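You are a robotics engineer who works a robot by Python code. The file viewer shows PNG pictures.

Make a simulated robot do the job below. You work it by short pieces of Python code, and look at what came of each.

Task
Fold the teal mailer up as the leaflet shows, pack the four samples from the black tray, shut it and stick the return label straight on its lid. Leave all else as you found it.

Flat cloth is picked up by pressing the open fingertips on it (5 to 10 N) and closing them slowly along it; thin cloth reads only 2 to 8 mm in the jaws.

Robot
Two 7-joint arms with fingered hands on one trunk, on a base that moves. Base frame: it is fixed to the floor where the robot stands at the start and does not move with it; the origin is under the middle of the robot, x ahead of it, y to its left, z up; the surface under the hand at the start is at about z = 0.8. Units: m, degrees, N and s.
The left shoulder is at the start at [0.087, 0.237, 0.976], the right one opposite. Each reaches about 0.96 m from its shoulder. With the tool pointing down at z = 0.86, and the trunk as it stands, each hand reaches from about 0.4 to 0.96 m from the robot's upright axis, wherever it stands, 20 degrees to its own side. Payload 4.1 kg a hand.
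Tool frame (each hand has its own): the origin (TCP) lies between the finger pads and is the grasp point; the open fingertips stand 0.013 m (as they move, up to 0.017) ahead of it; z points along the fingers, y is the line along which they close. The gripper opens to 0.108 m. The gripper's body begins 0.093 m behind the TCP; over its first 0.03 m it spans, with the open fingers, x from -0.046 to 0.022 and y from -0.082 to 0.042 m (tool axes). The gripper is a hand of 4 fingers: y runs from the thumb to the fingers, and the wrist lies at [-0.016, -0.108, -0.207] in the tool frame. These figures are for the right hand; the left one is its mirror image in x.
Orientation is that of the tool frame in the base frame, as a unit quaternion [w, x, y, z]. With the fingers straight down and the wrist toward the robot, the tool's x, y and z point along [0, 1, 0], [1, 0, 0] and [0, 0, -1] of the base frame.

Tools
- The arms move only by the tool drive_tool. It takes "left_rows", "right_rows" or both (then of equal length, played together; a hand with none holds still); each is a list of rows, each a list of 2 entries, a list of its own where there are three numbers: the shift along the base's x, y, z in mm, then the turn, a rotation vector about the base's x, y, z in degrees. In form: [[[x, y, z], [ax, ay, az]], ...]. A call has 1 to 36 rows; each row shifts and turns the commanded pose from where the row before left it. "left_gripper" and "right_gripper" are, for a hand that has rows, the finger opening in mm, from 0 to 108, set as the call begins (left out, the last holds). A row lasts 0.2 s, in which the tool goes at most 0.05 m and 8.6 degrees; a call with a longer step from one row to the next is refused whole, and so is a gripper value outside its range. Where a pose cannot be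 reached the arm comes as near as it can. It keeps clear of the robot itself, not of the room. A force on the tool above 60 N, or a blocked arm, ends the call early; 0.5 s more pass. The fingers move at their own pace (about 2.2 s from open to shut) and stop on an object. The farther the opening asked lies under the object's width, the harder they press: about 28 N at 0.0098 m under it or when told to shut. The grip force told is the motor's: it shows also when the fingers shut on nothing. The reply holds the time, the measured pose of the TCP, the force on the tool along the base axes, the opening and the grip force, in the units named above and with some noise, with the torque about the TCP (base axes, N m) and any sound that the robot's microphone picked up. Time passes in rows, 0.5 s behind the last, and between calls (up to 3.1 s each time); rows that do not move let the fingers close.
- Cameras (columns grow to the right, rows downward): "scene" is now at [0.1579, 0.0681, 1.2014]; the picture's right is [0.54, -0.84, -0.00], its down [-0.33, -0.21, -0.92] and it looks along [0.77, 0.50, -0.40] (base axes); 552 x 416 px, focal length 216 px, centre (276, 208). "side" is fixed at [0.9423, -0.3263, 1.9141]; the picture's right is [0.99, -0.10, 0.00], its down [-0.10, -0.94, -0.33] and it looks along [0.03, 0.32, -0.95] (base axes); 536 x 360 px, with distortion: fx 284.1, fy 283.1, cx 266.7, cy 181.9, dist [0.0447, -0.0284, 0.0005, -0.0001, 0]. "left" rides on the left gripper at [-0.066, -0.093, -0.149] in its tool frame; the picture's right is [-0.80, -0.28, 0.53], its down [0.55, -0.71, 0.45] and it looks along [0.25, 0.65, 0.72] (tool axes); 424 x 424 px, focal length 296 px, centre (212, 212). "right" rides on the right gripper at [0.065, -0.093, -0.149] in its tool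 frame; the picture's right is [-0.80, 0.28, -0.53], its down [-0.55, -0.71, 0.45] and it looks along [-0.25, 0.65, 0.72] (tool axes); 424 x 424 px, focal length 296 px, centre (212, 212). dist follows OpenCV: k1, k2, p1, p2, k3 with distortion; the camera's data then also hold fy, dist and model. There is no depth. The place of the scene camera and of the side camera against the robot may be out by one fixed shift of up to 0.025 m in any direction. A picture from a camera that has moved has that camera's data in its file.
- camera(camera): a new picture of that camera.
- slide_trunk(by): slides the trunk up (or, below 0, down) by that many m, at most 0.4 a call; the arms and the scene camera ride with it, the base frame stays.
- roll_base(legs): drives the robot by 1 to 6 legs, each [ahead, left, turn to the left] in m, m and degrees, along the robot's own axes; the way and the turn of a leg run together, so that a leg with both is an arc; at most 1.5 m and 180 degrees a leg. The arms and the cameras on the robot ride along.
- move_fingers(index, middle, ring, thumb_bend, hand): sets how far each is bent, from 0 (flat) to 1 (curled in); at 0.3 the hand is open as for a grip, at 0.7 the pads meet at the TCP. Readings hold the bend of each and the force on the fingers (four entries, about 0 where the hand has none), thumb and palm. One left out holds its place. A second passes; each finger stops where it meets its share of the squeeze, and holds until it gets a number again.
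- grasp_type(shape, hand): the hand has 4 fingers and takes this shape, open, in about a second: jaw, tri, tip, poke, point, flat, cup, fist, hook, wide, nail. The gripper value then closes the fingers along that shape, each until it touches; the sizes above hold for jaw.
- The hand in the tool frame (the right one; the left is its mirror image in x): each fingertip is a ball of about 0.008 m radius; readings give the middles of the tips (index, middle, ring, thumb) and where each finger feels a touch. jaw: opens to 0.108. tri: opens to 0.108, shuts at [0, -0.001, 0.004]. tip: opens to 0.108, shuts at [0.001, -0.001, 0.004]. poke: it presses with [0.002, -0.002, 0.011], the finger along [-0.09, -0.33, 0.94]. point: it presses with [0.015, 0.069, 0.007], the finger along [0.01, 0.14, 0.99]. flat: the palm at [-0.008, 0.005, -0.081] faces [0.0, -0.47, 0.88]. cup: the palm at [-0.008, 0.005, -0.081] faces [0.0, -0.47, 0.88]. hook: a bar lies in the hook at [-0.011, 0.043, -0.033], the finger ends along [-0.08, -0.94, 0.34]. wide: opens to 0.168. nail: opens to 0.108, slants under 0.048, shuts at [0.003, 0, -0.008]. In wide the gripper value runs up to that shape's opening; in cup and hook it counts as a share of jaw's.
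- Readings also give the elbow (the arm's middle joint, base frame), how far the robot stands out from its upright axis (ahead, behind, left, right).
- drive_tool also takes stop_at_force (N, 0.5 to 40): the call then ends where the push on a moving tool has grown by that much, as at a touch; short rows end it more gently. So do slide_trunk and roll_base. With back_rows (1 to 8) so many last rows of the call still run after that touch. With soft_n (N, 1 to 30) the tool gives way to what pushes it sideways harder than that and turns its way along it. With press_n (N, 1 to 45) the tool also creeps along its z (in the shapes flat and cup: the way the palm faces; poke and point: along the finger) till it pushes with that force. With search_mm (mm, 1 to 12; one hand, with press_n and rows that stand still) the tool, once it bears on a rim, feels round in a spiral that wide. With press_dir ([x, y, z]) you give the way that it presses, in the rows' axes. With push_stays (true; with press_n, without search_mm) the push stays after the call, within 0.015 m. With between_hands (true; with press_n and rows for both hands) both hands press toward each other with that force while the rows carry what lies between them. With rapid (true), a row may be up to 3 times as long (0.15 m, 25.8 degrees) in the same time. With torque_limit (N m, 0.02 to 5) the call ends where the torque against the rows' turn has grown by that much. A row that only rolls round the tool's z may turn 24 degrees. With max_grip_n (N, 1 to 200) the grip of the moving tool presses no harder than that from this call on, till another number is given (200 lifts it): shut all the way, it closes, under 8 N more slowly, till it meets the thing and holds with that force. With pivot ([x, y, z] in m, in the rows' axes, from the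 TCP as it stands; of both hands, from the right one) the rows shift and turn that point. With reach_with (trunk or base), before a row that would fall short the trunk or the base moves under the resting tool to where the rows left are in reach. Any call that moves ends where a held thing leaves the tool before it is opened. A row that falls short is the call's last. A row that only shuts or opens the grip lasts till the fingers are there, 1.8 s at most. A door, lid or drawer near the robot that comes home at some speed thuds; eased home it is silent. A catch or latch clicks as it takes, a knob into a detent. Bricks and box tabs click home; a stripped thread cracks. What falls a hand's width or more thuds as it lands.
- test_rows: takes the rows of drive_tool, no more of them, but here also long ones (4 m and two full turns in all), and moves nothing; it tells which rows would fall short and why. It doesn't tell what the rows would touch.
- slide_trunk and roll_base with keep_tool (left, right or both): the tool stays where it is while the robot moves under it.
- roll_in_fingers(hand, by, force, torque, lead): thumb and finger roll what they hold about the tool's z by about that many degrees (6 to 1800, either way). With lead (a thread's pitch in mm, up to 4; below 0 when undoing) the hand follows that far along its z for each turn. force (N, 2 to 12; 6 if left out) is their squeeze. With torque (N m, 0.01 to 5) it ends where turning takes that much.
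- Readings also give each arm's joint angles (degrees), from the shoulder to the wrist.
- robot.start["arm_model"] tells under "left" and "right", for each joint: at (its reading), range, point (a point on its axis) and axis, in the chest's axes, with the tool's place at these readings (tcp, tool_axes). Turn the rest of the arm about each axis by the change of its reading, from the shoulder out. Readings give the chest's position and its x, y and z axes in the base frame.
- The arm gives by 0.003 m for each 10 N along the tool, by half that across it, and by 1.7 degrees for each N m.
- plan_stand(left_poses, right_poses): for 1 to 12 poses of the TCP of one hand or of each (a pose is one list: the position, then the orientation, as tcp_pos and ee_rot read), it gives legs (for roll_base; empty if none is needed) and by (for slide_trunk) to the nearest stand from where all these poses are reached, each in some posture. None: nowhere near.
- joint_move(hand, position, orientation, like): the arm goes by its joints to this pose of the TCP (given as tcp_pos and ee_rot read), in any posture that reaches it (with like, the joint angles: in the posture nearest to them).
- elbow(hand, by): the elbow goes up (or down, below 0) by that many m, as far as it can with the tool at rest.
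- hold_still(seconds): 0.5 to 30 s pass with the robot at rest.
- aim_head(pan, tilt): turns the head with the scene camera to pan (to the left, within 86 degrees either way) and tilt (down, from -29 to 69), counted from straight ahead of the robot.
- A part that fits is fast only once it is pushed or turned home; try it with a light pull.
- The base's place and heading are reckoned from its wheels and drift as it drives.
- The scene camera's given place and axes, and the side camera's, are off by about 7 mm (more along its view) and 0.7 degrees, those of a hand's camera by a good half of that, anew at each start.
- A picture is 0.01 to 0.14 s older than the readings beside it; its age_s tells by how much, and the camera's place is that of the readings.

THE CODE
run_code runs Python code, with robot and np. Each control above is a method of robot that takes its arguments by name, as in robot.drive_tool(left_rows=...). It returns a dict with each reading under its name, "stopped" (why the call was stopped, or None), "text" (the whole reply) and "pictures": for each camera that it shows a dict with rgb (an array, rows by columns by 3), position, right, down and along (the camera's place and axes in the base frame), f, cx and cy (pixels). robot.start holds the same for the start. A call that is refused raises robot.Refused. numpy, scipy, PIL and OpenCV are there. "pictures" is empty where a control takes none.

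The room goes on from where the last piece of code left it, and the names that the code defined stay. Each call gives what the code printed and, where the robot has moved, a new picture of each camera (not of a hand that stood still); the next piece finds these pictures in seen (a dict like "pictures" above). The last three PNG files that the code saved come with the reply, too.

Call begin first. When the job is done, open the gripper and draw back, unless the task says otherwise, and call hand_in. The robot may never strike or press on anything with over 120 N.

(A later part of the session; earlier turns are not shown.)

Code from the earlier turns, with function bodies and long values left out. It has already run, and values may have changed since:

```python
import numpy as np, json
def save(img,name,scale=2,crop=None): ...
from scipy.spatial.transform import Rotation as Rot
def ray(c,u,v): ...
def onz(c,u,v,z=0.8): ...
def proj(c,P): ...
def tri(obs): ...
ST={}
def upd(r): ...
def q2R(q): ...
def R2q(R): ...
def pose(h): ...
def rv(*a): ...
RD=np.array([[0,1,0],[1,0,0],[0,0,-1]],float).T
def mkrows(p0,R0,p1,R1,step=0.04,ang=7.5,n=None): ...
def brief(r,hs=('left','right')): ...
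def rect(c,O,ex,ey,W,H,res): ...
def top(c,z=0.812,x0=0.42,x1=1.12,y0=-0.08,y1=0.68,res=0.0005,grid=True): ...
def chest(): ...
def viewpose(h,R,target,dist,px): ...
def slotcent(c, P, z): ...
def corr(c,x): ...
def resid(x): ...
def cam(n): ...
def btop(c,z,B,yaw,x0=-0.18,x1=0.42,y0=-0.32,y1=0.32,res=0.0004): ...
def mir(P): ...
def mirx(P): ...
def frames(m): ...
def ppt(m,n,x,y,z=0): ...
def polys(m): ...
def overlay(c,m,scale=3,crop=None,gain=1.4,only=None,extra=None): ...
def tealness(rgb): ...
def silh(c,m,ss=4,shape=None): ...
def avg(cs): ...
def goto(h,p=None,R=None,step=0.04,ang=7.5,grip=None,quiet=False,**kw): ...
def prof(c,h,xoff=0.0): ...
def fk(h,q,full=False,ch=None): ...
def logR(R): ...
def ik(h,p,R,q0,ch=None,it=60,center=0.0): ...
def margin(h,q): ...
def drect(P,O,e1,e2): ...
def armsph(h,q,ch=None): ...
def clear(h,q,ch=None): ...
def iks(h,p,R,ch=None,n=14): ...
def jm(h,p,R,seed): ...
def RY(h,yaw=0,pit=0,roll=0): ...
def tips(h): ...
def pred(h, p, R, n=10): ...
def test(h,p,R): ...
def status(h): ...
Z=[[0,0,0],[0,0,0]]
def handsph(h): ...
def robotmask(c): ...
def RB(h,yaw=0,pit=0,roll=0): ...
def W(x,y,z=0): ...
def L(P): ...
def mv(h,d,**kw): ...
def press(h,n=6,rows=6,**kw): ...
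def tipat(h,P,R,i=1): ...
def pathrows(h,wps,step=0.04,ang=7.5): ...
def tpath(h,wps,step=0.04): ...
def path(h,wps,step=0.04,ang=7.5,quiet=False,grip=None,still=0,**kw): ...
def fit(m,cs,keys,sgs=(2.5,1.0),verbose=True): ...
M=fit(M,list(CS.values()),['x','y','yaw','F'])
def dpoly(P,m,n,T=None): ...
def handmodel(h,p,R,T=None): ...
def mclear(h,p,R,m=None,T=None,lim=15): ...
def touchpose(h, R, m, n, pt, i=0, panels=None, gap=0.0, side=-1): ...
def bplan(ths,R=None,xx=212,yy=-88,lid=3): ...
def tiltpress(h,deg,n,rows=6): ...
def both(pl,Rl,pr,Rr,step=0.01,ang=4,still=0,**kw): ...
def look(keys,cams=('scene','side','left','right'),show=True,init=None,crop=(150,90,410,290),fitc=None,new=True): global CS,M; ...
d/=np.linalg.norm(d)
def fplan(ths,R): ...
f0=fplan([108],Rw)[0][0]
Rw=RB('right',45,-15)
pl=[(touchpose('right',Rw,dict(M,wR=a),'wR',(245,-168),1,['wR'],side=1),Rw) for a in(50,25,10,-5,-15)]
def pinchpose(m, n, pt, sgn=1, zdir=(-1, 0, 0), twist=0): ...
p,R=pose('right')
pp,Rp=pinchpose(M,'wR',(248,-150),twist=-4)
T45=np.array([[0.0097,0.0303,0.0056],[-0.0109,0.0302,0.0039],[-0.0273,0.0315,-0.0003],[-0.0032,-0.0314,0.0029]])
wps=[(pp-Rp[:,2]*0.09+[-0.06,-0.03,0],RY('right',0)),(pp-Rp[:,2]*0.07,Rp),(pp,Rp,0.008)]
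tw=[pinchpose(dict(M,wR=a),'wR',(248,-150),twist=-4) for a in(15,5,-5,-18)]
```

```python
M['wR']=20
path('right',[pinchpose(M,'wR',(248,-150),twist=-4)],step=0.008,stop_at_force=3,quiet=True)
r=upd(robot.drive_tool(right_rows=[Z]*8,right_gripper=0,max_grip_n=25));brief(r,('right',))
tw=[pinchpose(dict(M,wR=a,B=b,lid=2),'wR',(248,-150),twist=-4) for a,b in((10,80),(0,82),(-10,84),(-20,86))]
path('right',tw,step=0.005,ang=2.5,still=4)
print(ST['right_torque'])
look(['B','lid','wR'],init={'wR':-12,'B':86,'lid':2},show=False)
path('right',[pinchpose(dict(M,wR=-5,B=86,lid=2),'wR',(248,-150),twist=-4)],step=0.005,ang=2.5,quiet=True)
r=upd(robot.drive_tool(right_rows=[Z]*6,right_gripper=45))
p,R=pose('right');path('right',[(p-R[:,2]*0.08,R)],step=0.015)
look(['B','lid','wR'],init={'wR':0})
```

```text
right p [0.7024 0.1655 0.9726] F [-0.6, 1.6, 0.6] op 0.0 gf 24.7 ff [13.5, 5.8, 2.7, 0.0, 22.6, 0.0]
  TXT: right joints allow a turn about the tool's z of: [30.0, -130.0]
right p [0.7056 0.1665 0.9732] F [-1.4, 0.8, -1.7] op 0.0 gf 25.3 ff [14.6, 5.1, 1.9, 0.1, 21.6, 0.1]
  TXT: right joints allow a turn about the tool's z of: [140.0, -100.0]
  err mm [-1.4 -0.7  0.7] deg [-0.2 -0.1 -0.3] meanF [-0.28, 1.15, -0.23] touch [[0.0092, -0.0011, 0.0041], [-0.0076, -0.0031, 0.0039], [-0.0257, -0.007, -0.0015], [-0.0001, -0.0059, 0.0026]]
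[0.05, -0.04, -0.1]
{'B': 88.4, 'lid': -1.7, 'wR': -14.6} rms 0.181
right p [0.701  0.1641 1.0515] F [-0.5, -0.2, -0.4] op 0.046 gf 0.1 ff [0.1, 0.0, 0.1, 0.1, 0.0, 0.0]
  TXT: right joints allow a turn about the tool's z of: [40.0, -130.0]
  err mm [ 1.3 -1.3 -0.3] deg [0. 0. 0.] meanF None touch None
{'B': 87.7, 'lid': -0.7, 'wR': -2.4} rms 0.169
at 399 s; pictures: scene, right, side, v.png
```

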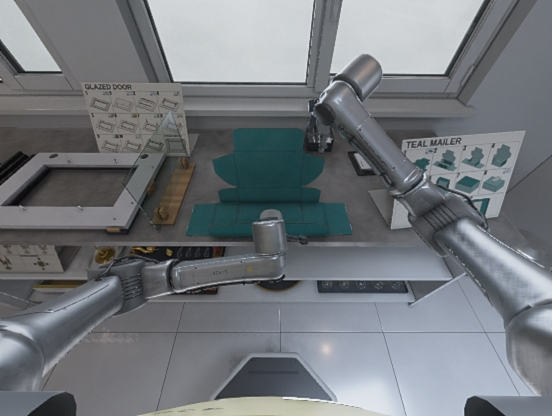

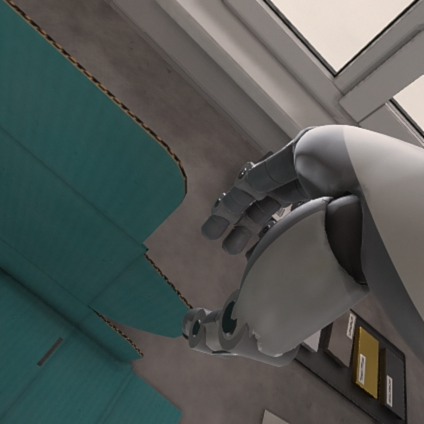

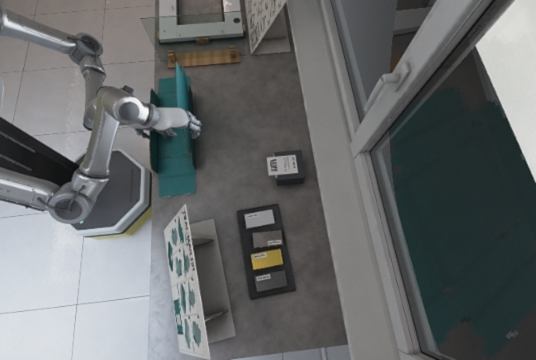

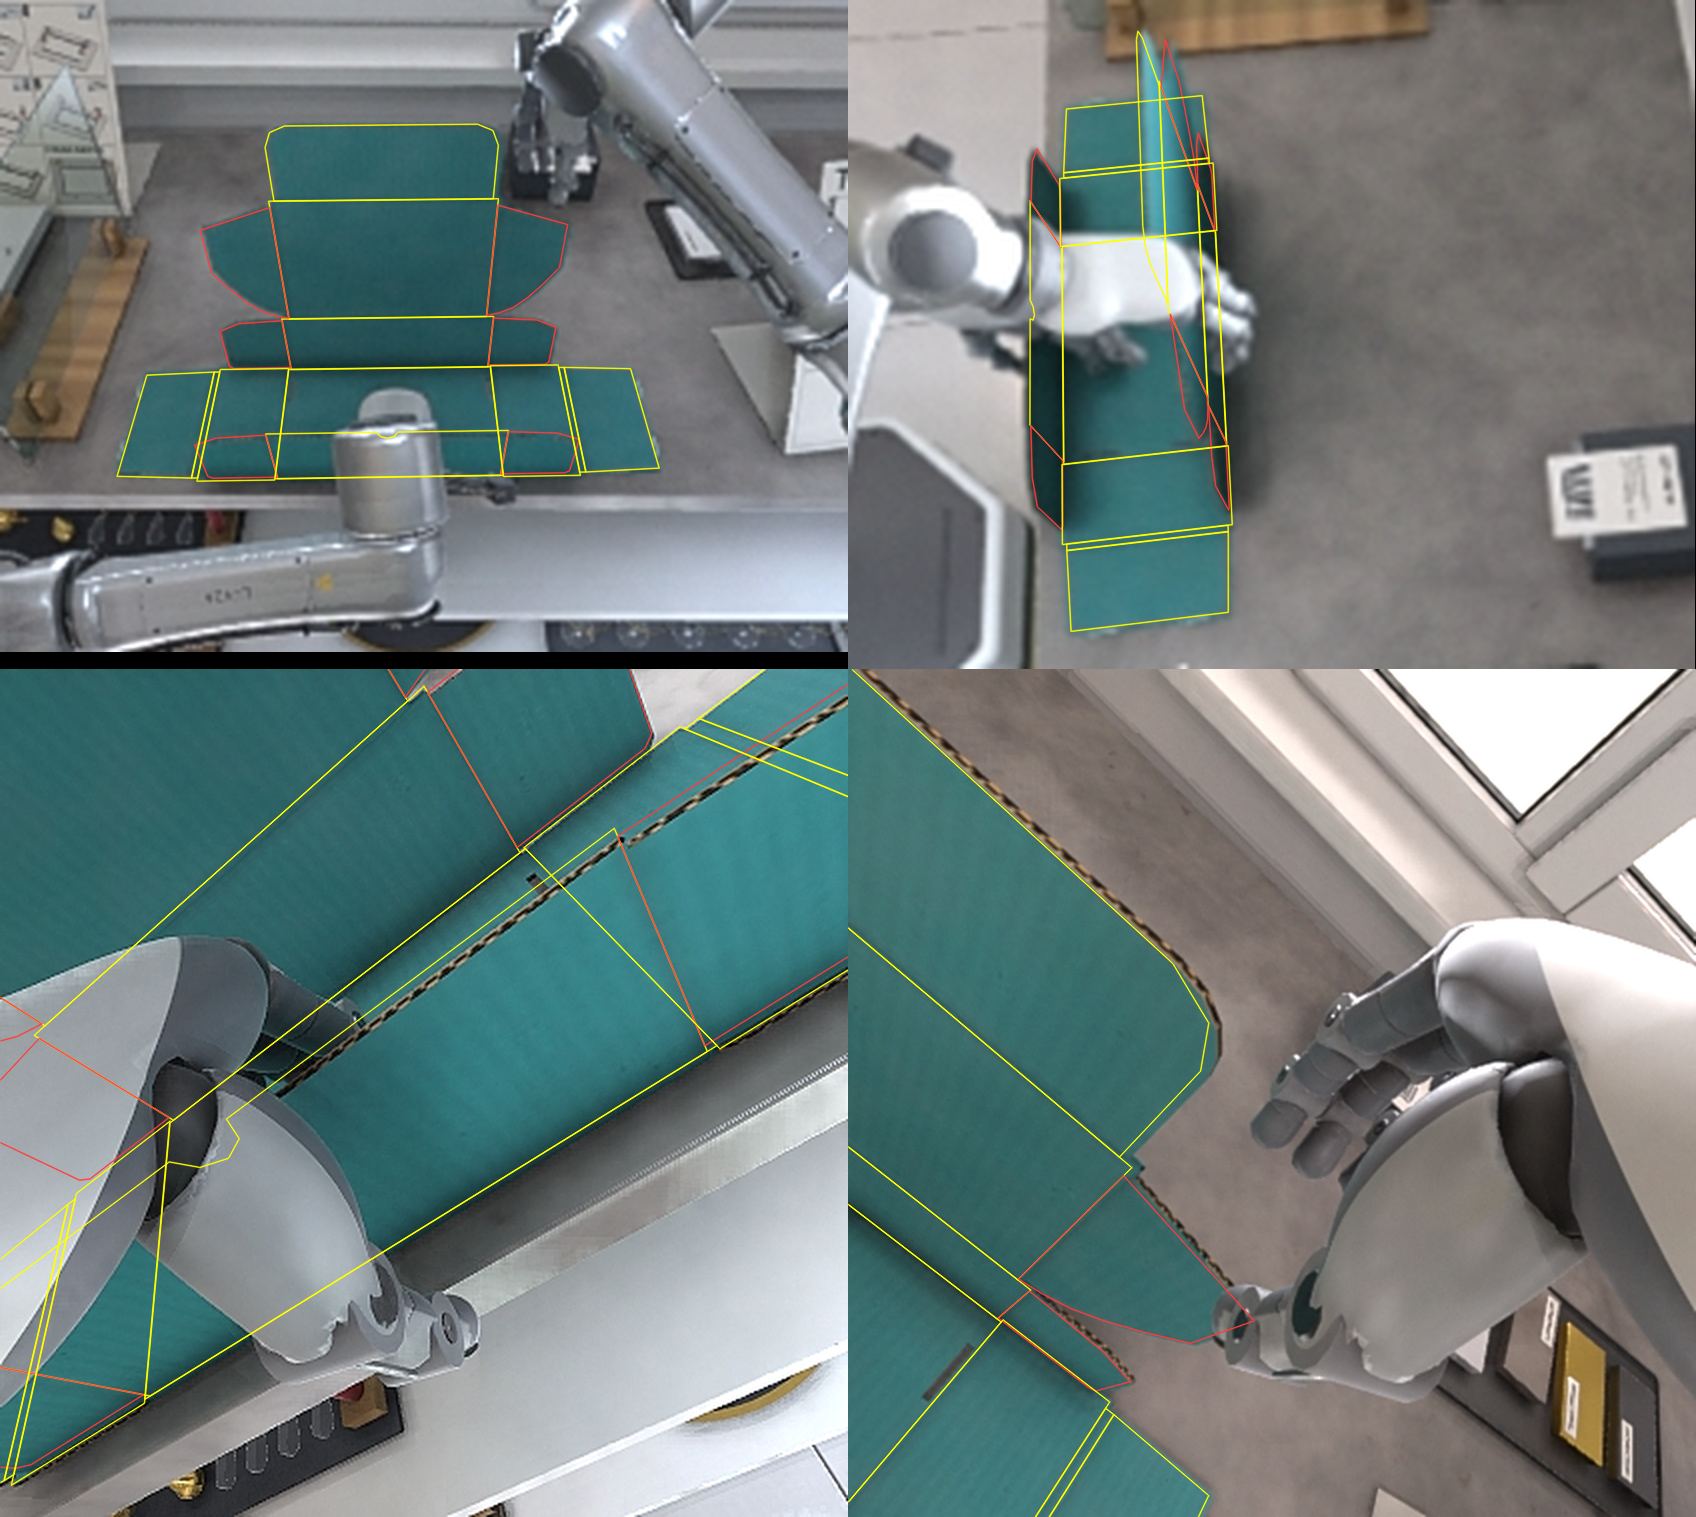

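```python
path('right',[([0.56,0.06,1.05],RY('right',35))],quiet=True)
upd(robot.grasp_type(shape='flat',hand='right'));upd(robot.hold_still(seconds=0.5))
M.update(B=88,lid=0,wR=-3)
def earplan(h,n,seq,pit=-3,z=40,rho=48):
    sy=1 if h=='left' else -1;sx=1 if n[1]=='B' else -1;out=[]
    for a,yw,i in seq:
        R=RB(h,yw,pit);m=dict(M,**{n:a});p=touchpose(h,R,m,n,(sx*(76.5+z),sy*(117.5+rho)),i,[n]);out.append((p,R))
        print(a,L(p+R@np.array(ST[h+'_fingertips'][i])).round(),mclear(h,p,R,m,lim=12))
    return out
pl=earplan('right','eBR',[(-8,58,0),(15,58,0),(35,60,0),(55,65,0),(75,72,1),(95,80,1),(110,85,1),(120,85,1)])
pre=(pl[0][0]+[0.0,-0.045,0],pl[0][1]);up=(pre[0]+[-0.02,0,0.12],pre[1]);print(mclear('right',*pre),mclear('right',*up))
tpath('right',[up,pre]+pl)
```

```text
-8 [ 108. -162.   41.] {'eBR': ('Id', 0)}
15 [  82. -168.   42.] {'eBR': ('Id', 0)}
35 [  59. -163.   42.] {'eBR': ('Id', 0)}
55 [  44. -153.   43.] {'eBR': ('It', 0)}
75 [  35. -141.   43.] {'eBR': ('It', 0)}
95 [  29. -123.   43.] {'eBR': ('Mt', 0)}
110 [  30. -110.   43.] {'eBR': ('Mt', 0)}
120 [  31. -103.   43.] {'eBR': ('Rt', 0)}
{} {}
right pred q [ 34.  34. -28.  85.  79. -77. -57.] err 0.0 margin 20 {'leaflet': -0.007, 'table': 0.071}
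    every row is in reach
at 402 s; pictures: scene, right, side
```

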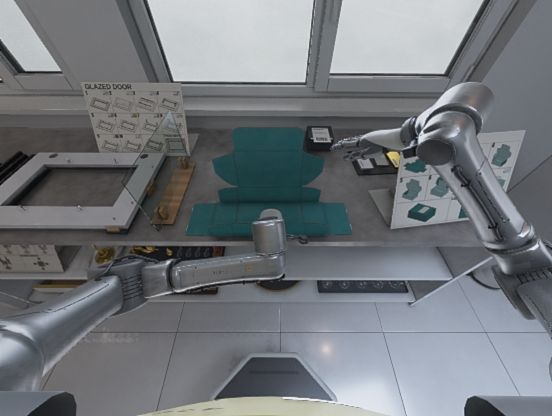

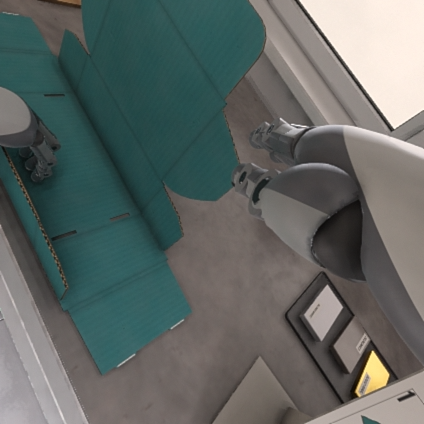

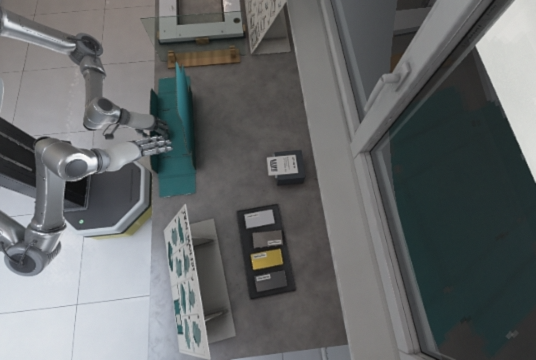

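```python
def sweepclear(h,wps,m=None,lim=8,n=5,T=None,start=None):
    p0,R0=start or pose(h);out=[]
    for w in wps:
        ww=logR(w[1]@R0.T);best={}
        for u in np.linspace(0,1,n+1)[1:]:
            for k,v in mclear(h,p0+(np.asarray(w[0])-p0)*u,Rot.from_rotvec(ww*u).as_matrix()@R0,m,T,lim).items():
                if k not in best or v[1]<best[k][1]:best[k]=v
        out.append(best);p0,R0=np.asarray(w[0]),w[1]
    print('sweep',out)
pl=earplan('right','eBR',[(-10,52,0),(15,54,0),(35,58,0),(55,63,0),(75,70,1),(95,78,1),(110,82,1),(120,82,1)],pit=14,z=36)
pre=(pl[0][0]+[0.0,-0.015,0],pl[0][1]);up=(pre[0]+[-0.005,-0.008,0.17],pre[1]);up0=(up[0]+[-0.07,-0.02,0.02],up[1])
sweepclear('right',[up0,up,pre,pl[0]])
tpath('right',[up0,up,pre]+pl)
```

```text
-10 [ 129. -157.   36.] {'eBR': ('Tt', 0)}
15 [  81. -168.   38.] {'eBR': ('Id', 0)}
35 [  60. -164.   38.] {'eBR': ('Id', 0)}
55 [  44. -153.   39.] {'eBR': ('It', 0)}
75 [  35. -144.   39.] {'eBR': ('It', 0)}
95 [  29. -123.   39.] {'eBR': ('Mt', 0)}
110 [  29. -110.   39.] {'eBR': ('Mt', 0)}
120 [  31. -103.   39.] {'eBR': ('Rt', 0)}
sweep [{}, {'wR': ('It', 8)}, {}, {}]
right pred q [ 39.  36. -38.  93.  67. -83. -39.] err 0.0003 margin 18 {'leaflet': 0.046, 'table': 0.091}
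    every row is in reach
at 402 s; pictures: scene, side
```

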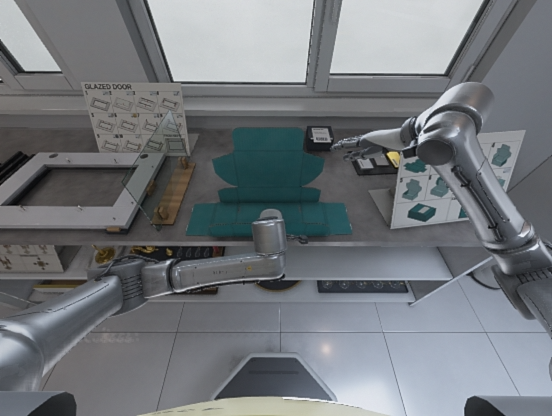

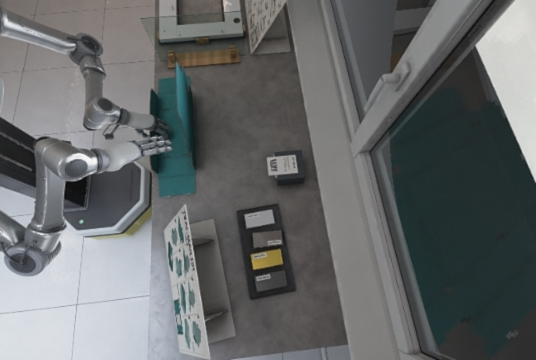

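```python
path('right',[up0,up],quiet=True);path('right',[pre],step=0.015,stop_at_force=3);status('right')
path('right',pl[1:4],step=0.005,ang=3,still=3,stop_at_force=5)
look(['B','lid','eBR'],init={'eBR':55})
```

```text
right p [0.6815 0.0486 0.8363] F [-0.1, 0.5, 0.7] op 0.0 gf 0.1 ff [0.0, 0.0, 0.0, 0.0, 0.1, 0.1]
  TXT: right joints allow a turn about the tool's z of: [160.0, -50.0]
  err mm [ 0.1 -0.5  0.2] deg [-0.4 -0.3 -0. ] meanF None touch None
right q [40.6, 33.7, -33.6, 80.9, 56.9, -76.7, -20.2] elb [0.3305, -0.1153, 1.0429] {'glass': 0.586, 'rack': 0.549, 'leaflet': 0.048, 'leaflet2': 0.658, 'window': 0.426, 'table': 0.092}
STOPPED: stopped in row 14 (right hand): the force on the tool changed by as much as was asked; the commanded pose now lies on the row's line, as far along as the tool got
right p [0.6261 0.0483 0.8397] F [5.2, 1.2, 2.1] op 0.0 gf 0.0 ff [4.2, 0.1, 0.0, 0.1, 0.1, 0.1]
  TXT: right joints allow a turn about the tool's z of: [150.0, -150.0] | stopped in row 14 (right hand): the force on the tool changed by as much as was asked; the commanded pose now lies on the row's line, as far along as the tool got
  err mm [10.9 -9.3  0.6] deg [-0.2  0.  -6.1] meanF None touch [[0.0198, 0.0819, -0.0423], None, None, None]
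{'B': 102.9, 'lid': 1.5, 'eBR': 19.0} rms 0.161
at 414 s; pictures: scene, right, side, v.png
```

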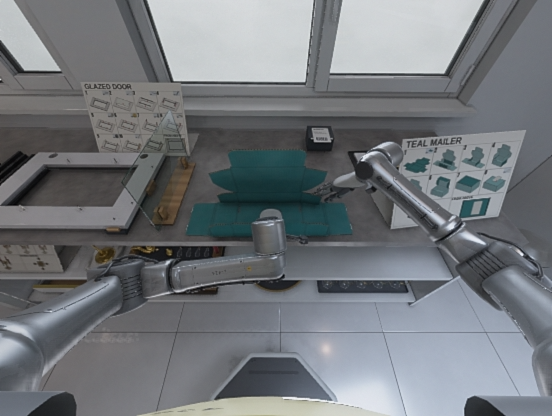

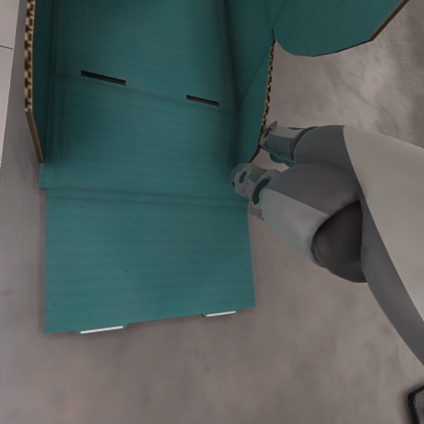

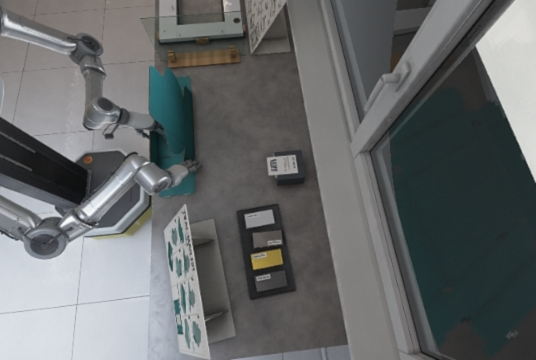

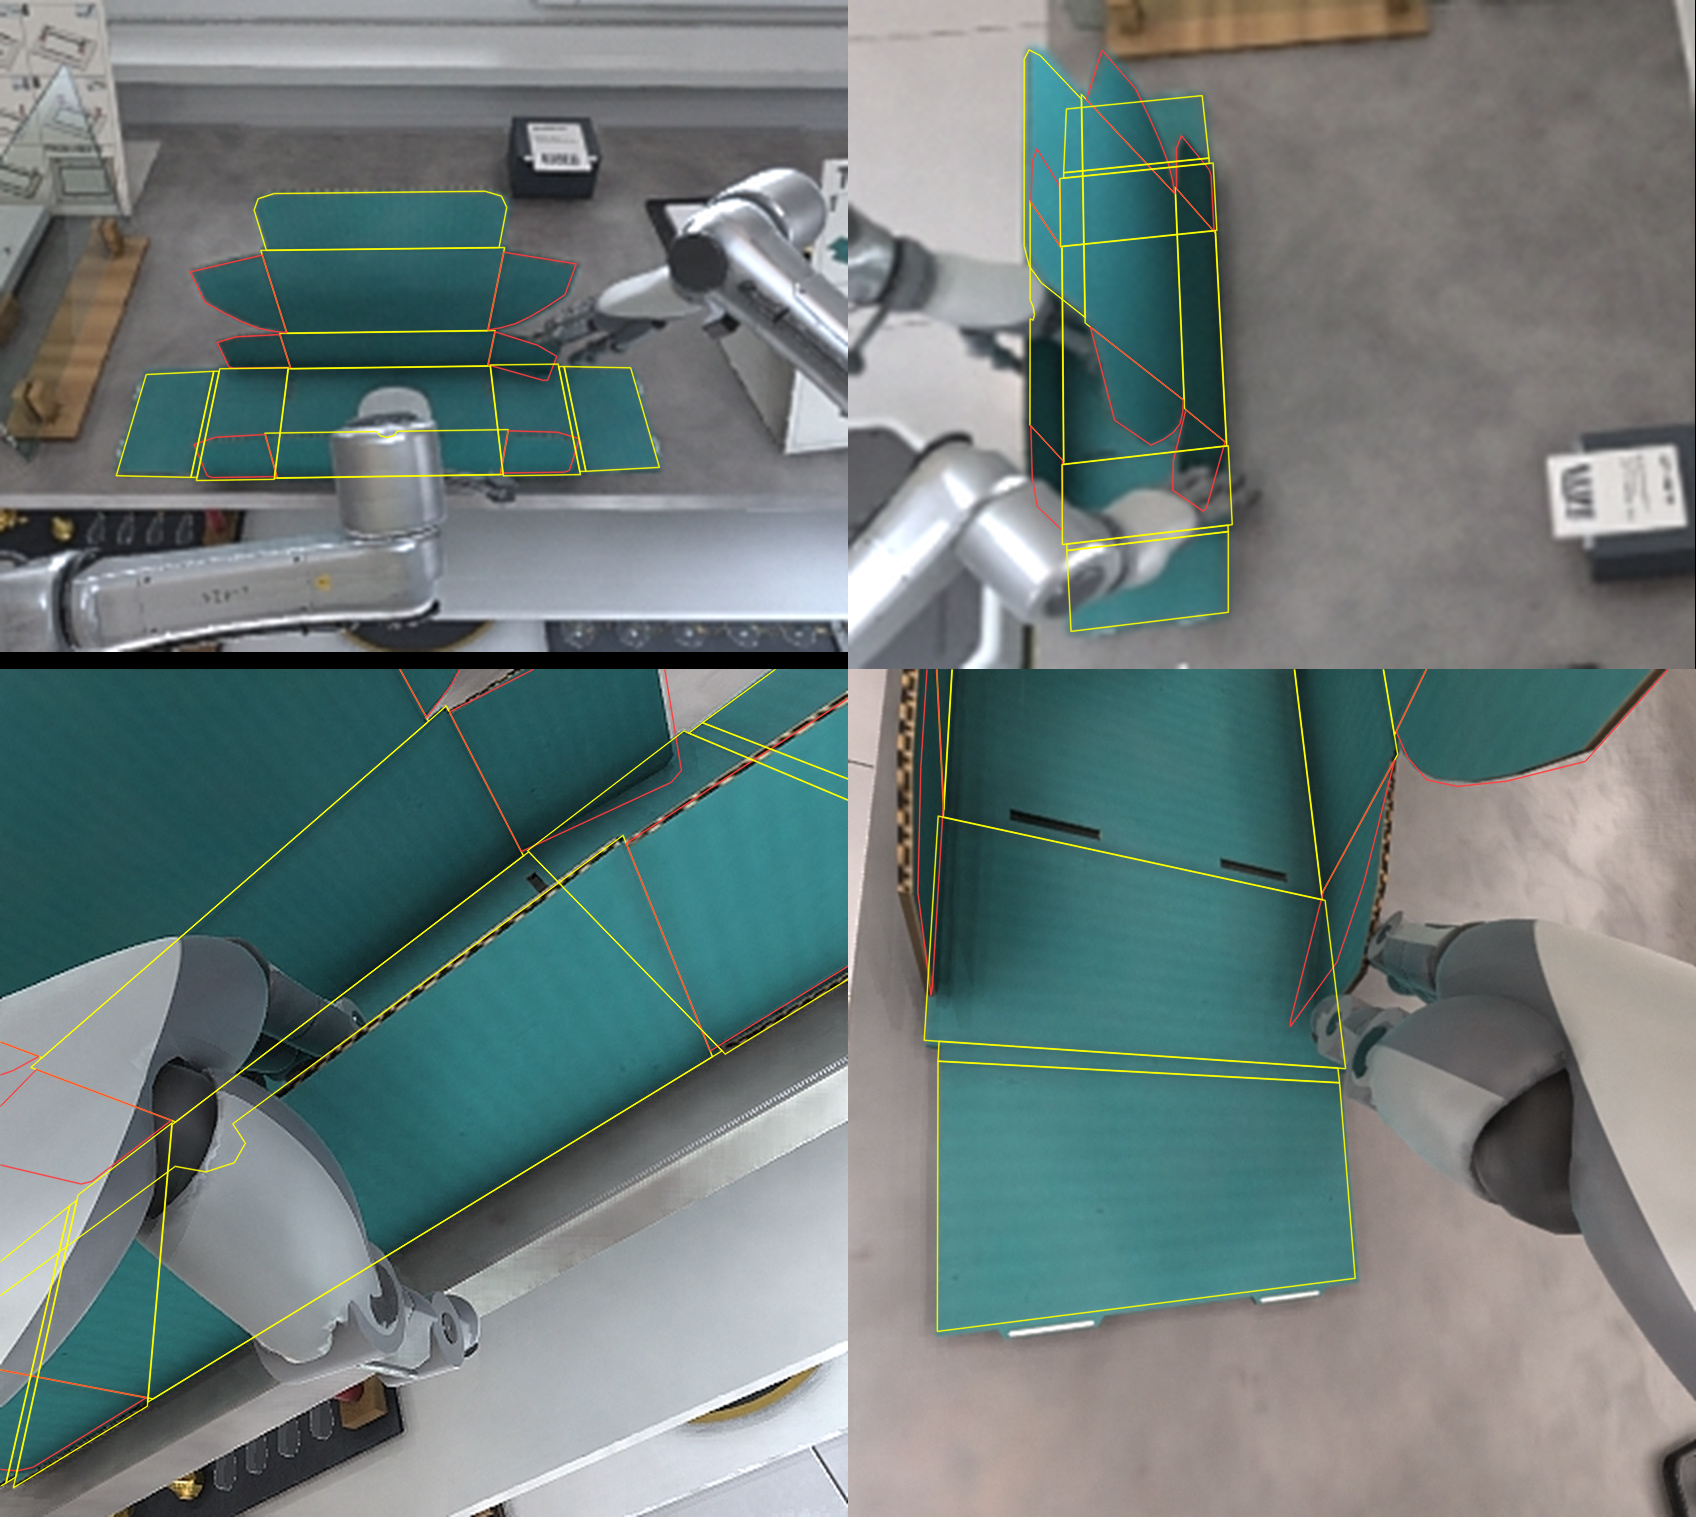

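```python
path('right',[pl[1],(pre[0]+[-0.012,0,0],pre[1])],step=0.006,ang=3)
def unpress(h,dz=25):
    p,R=pose(h);t=p+[0,0,dz/1000]
    goto(h,t+[0,0,0.008],R,step=0.01,quiet=True) if False else upd(robot.drive_tool(**{h+'_rows':[[[0,0,8],[0,0,0]]]*3}))
    return path(h,[(t,R)],step=0.015,quiet=True)
unpress('left',100)
look(['x','y','yaw','B','lid','eBR'],init={'B':97,'eBR':5},show=False)
Rl=RB('left',0,-1)
wl=[(W(-15,10,115),Rl),(W(-8,10,22),Rl,0.012)]
sweepclear('left',wl,lim=10)
for x in(0,5,10,15):print(x,mclear('left',W(x,10,14),Rl,dict(M,B=88),lim=12))
path('left',wl,stop_at_force=3)
look(['x','y','yaw','B','lid','eBR'])
```

```text
right p [0.6676 0.0484 0.8341] F [-0.2, -0.4, 0.2] op 0.104 gf 0.0 ff [0.0, 0.0, 0.0, 0.1, 0.1, 0.1]
  TXT: right joints allow a turn about the tool's z of: [170.0, -60.0]
  err mm [-1.8 -0.7 -2. ] deg [-0.   0.3  0.5] meanF None touch None
{'x': 0.6022, 'y': 0.3083, 'yaw': 1.5, 'B': 93.5, 'lid': 3.3, 'eBR': 0.4} rms 0.152
sweep [{'lid': ('Md', 7)}, {'lid': ('Md', 8), 'F': ('Td', -3), 'base': ('Tt', 7), 'B': ('Md', 10)}]
0 {'base': ('Tt', -1), 'F': ('Td', 5), 'B': ('Md', 7), 'table': ('Tt', 2)}
5 {'base': ('Tt', -1), 'F': ('Td', 10), 'B': ('Md', 2), 'table': ('Tt', 2)}
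10 {'base': ('Tt', -1), 'B': ('Md', -3), 'lid': ('Mp', 11), 'table': ('Tt', 2)}
15 {'base': ('Tt', -1), 'B': ('Md', -8), 'lid': ('Mp', 6), 'table': ('Tt', 2)}
left p [0.5928 0.3169 0.8206] F [0.7, 0.9, -0.7] op 0.0559 gf 0.1 ff [0.0, 0.0, 0.0, 0.1, 0.0, 0.1]
  TXT: left joints allow a turn about the tool's z of: [240.0, -60.0]
  err mm [-1.1 -1.2 -1.4] deg [-0.2  0.2  0.3] meanF None touch None
{'x': 0.6013, 'y': 0.3082, 'yaw': 1.3, 'B': 93.9, 'lid': 2.5, 'eBR': -1.0} rms 0.153
at 426 s; pictures: scene, right, left, side, v.png
```

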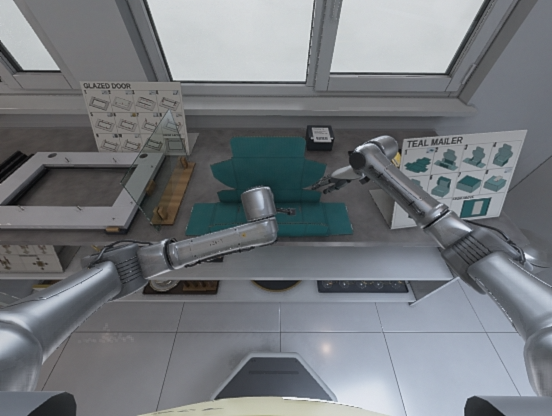

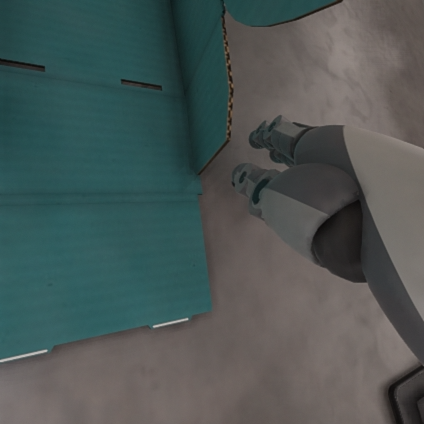

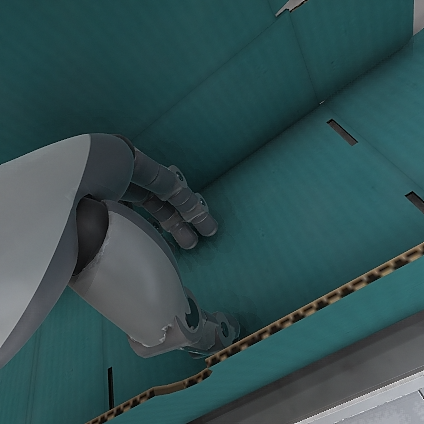

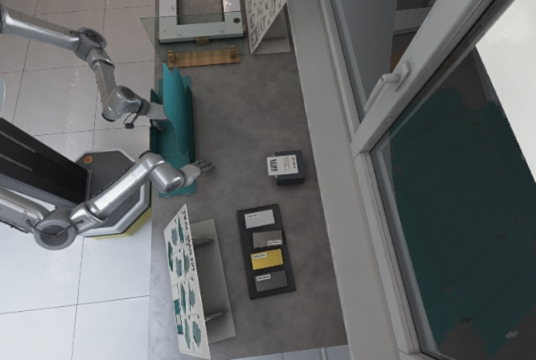

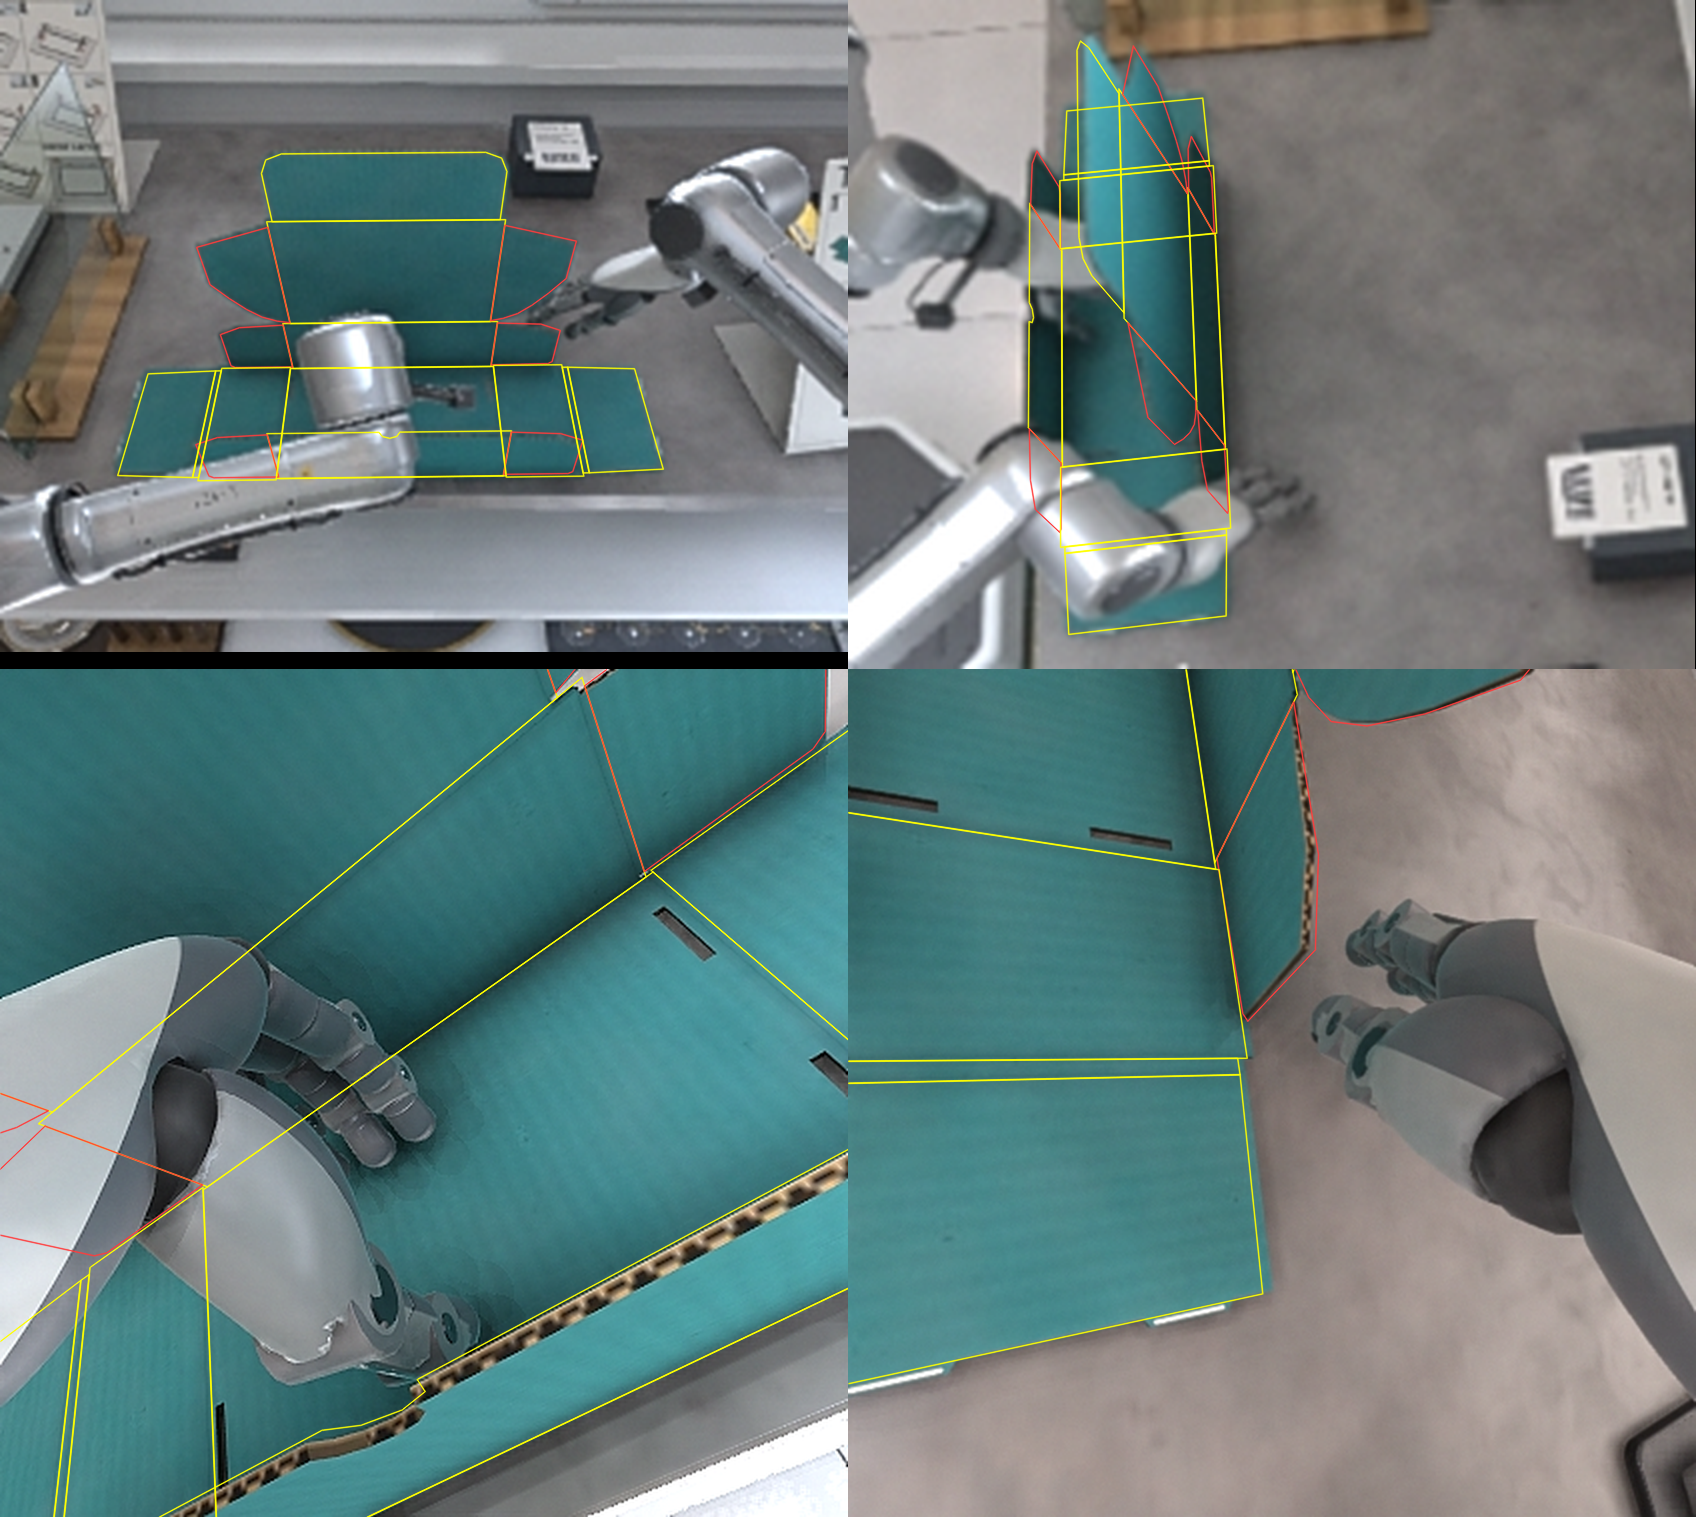

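```python
path('left',[(W(4,10,18),RB('left',0,1))],step=0.004,quiet=True)
r=upd(robot.drive_tool(left_rows=[Z]*4+[[[2,0,0],[0,0,0]]]*6+[Z]*2,press_n=5));brief(r,('left',));print(ST['left_touch'])
press('left',18,rows=6);print(ST['left_touch'])
look(['x','y','yaw','B','lid'],init={'B':88});print(L(pose('left')[0]))
```

```text
left p [0.6178 0.3183 0.8176] F [-1.8, -0.2, 5.6] op 0.0564 gf 0.0 ff [2.1, 3.6, 0.1, 0.0, 0.0, 0.0]
  TXT: left joints allow a turn about the tool's z of: [160.0, -80.0]
[[-0.013, 0.0382, 0.013], [0.0123, 0.0349, 0.013], None, None]
left p [0.6198 0.3179 0.8162] F [-0.3, 0.7, 19.4] op 0.0564 gf 0.0 ff [5.1, 8.6, 0.1, 0.0, 4.6, 0.0]
  TXT: left joints allow a turn about the tool's z of: [160.0, -80.0]
[[-0.0131, 0.0378, 0.0124], [0.0133, 0.0339, 0.0133], None, [-0.0003, -0.0403, 0.0111]]
{'x': 0.6089, 'y': 0.3092, 'yaw': 1.0, 'B': 81.8, 'lid': 1.6} rms 0.2
[11.0107  8.5515 16.2   ]
at 431 s; pictures: scene, left, side, v.png
```

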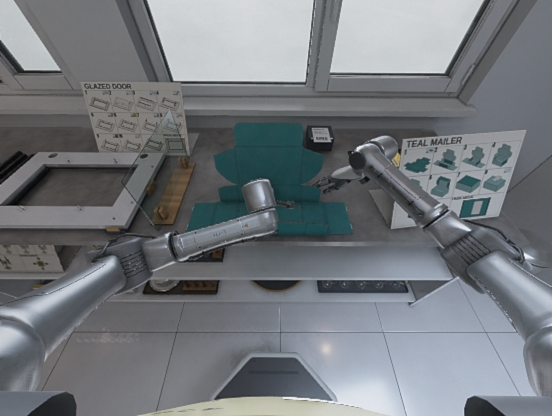

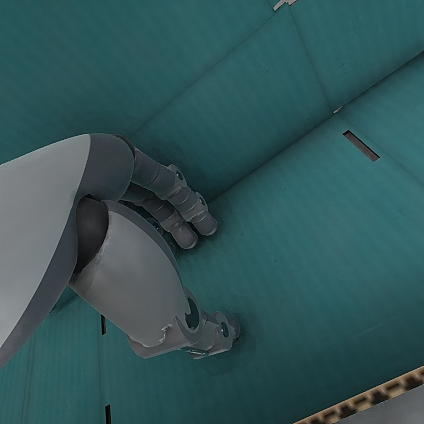

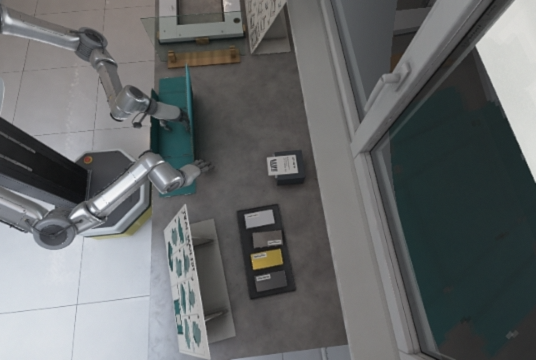

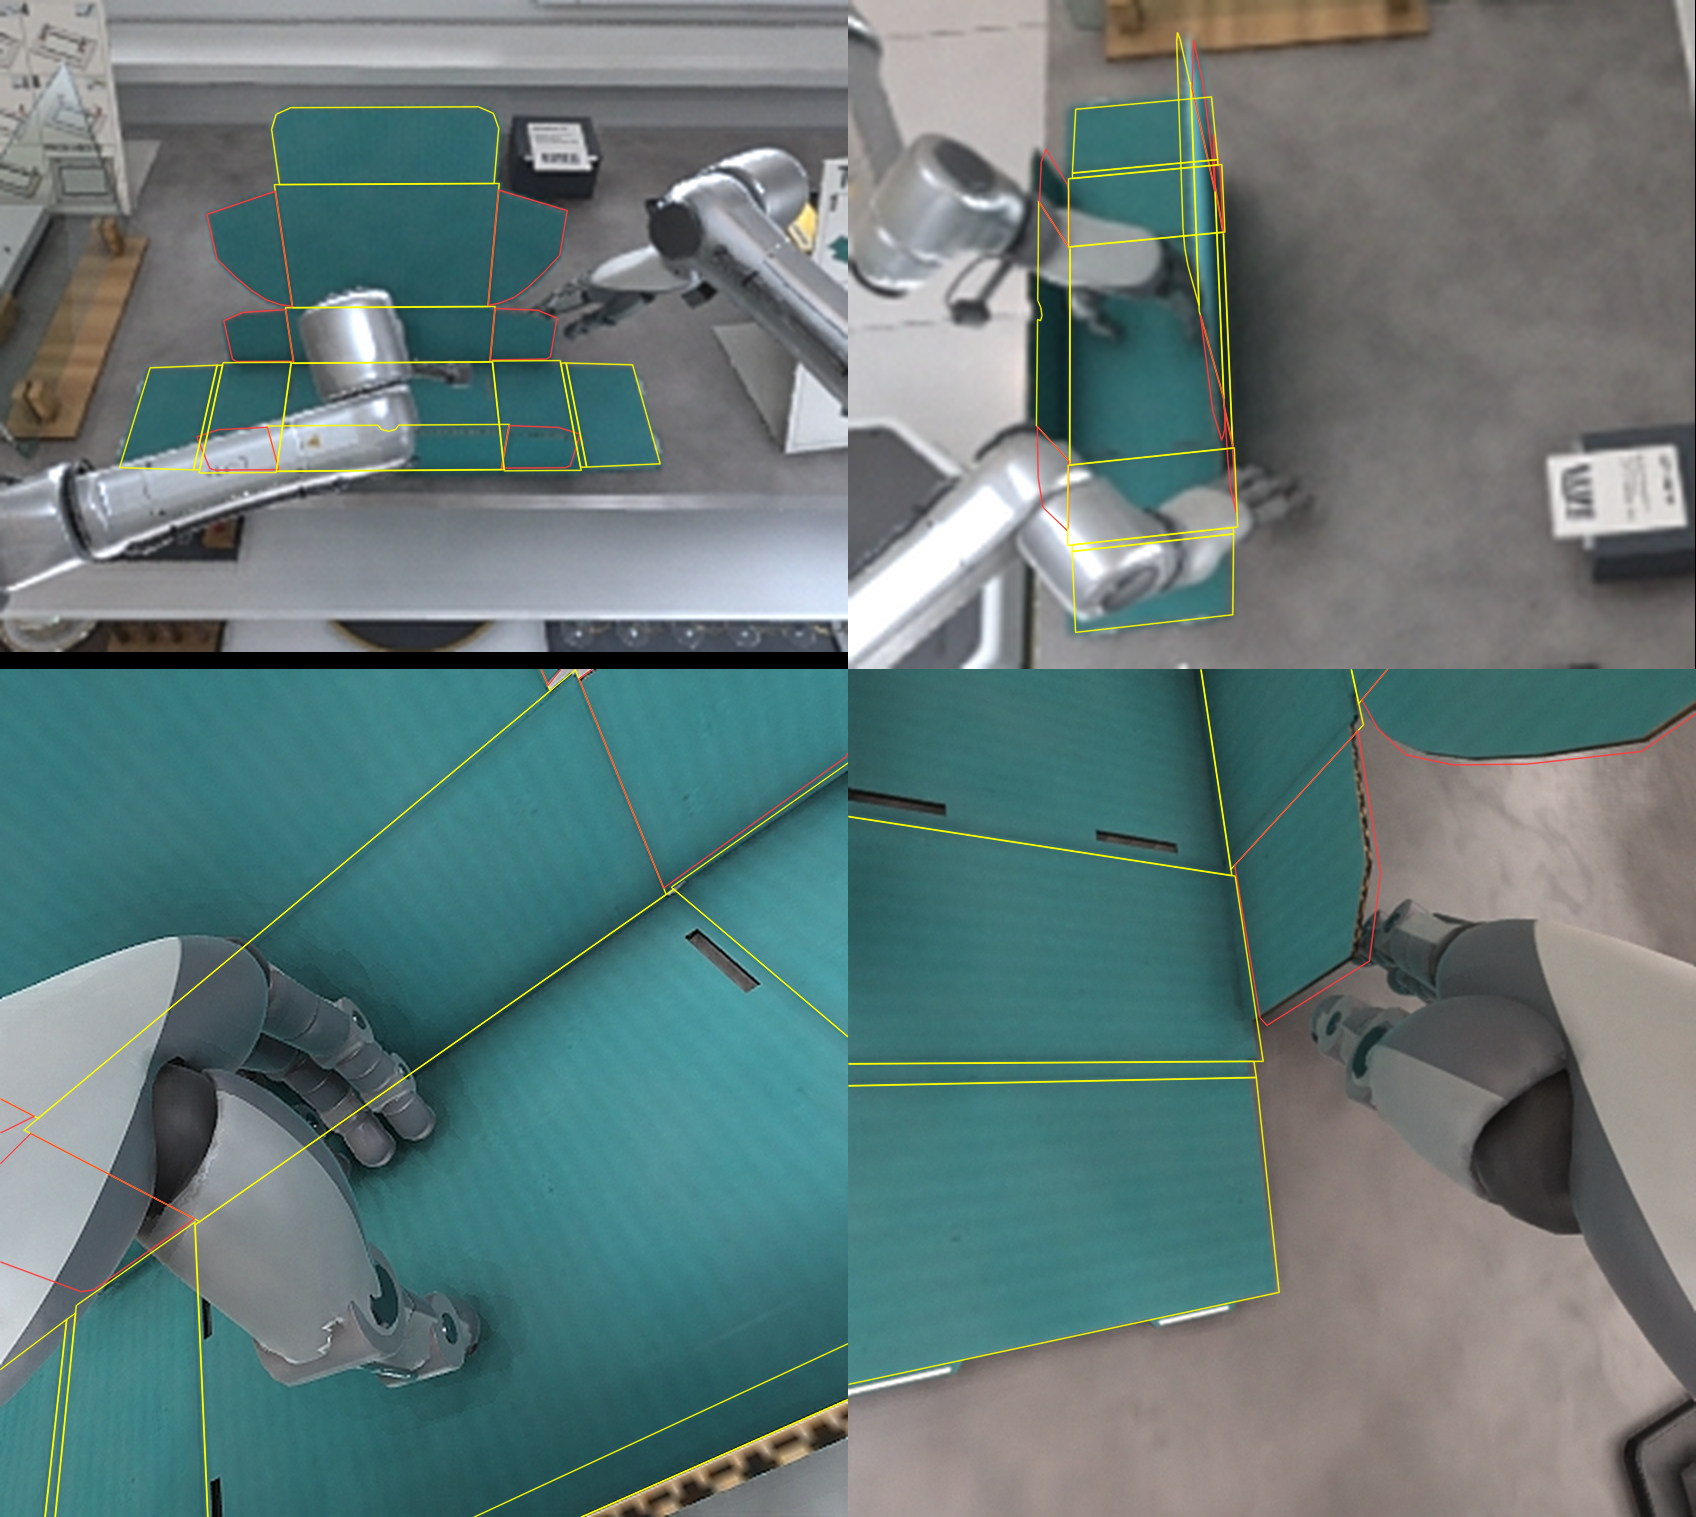

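```python
look(['x','y','yaw','B','lid','F'],new=False,show=False,init={'x':0.605,'F':85})
pl=earplan('right','eBR',[(15,54,0),(35,58,0),(55,63,0),(75,70,1),(95,78,1),(110,82,1),(120,82,1)],pit=10,z=34)
path('right',pl[:3],step=0.005,ang=3,still=3,stop_at_force=5)
look(['B','lid','eBR'],init={'eBR':55})
```

```text
{'x': 0.609, 'y': 0.309, 'yaw': 1.0, 'B': 82.0, 'lid': 1.2, 'F': 87.1} rms 0.199
15 [  89. -169.   34.] {'eBR': ('Id', 0)}
35 [  67. -166.   38.] {'eBR': ('Id', 0)}
55 [  48. -154.   40.] {'eBR': ('Id', 0)}
75 [  39. -142.   41.] {'eBR': ('It', 0)}
95 [  33. -123.   42.] {'eBR': ('Mt', 0)}
110 [  33. -110.   42.] {'eBR': ('Mt', 0)}
120 [  35. -102.   42.] {'eBR': ('Rt', 0)}
right p [0.6235 0.0573 0.8322] F [0.6, -0.5, -0.1] op 0.0 gf 0.2 ff [1.6, 0.0, 0.0, 0.0, 0.1, 0.1]
  TXT: right joints allow a turn about the tool's z of: [110.0, -160.0]
  err mm [-0.7  0.9 -0.2] deg [-0.2 -0.3 -0.2] meanF [1.14, -0.89, -0.44] touch [[0.018, 0.1121, -0.0236], None, None, None]
{'B': 82.7, 'lid': 0.9, 'eBR': 66.1} rms 0.272
at 436 s; pictures: scene, right, side, v.png
```

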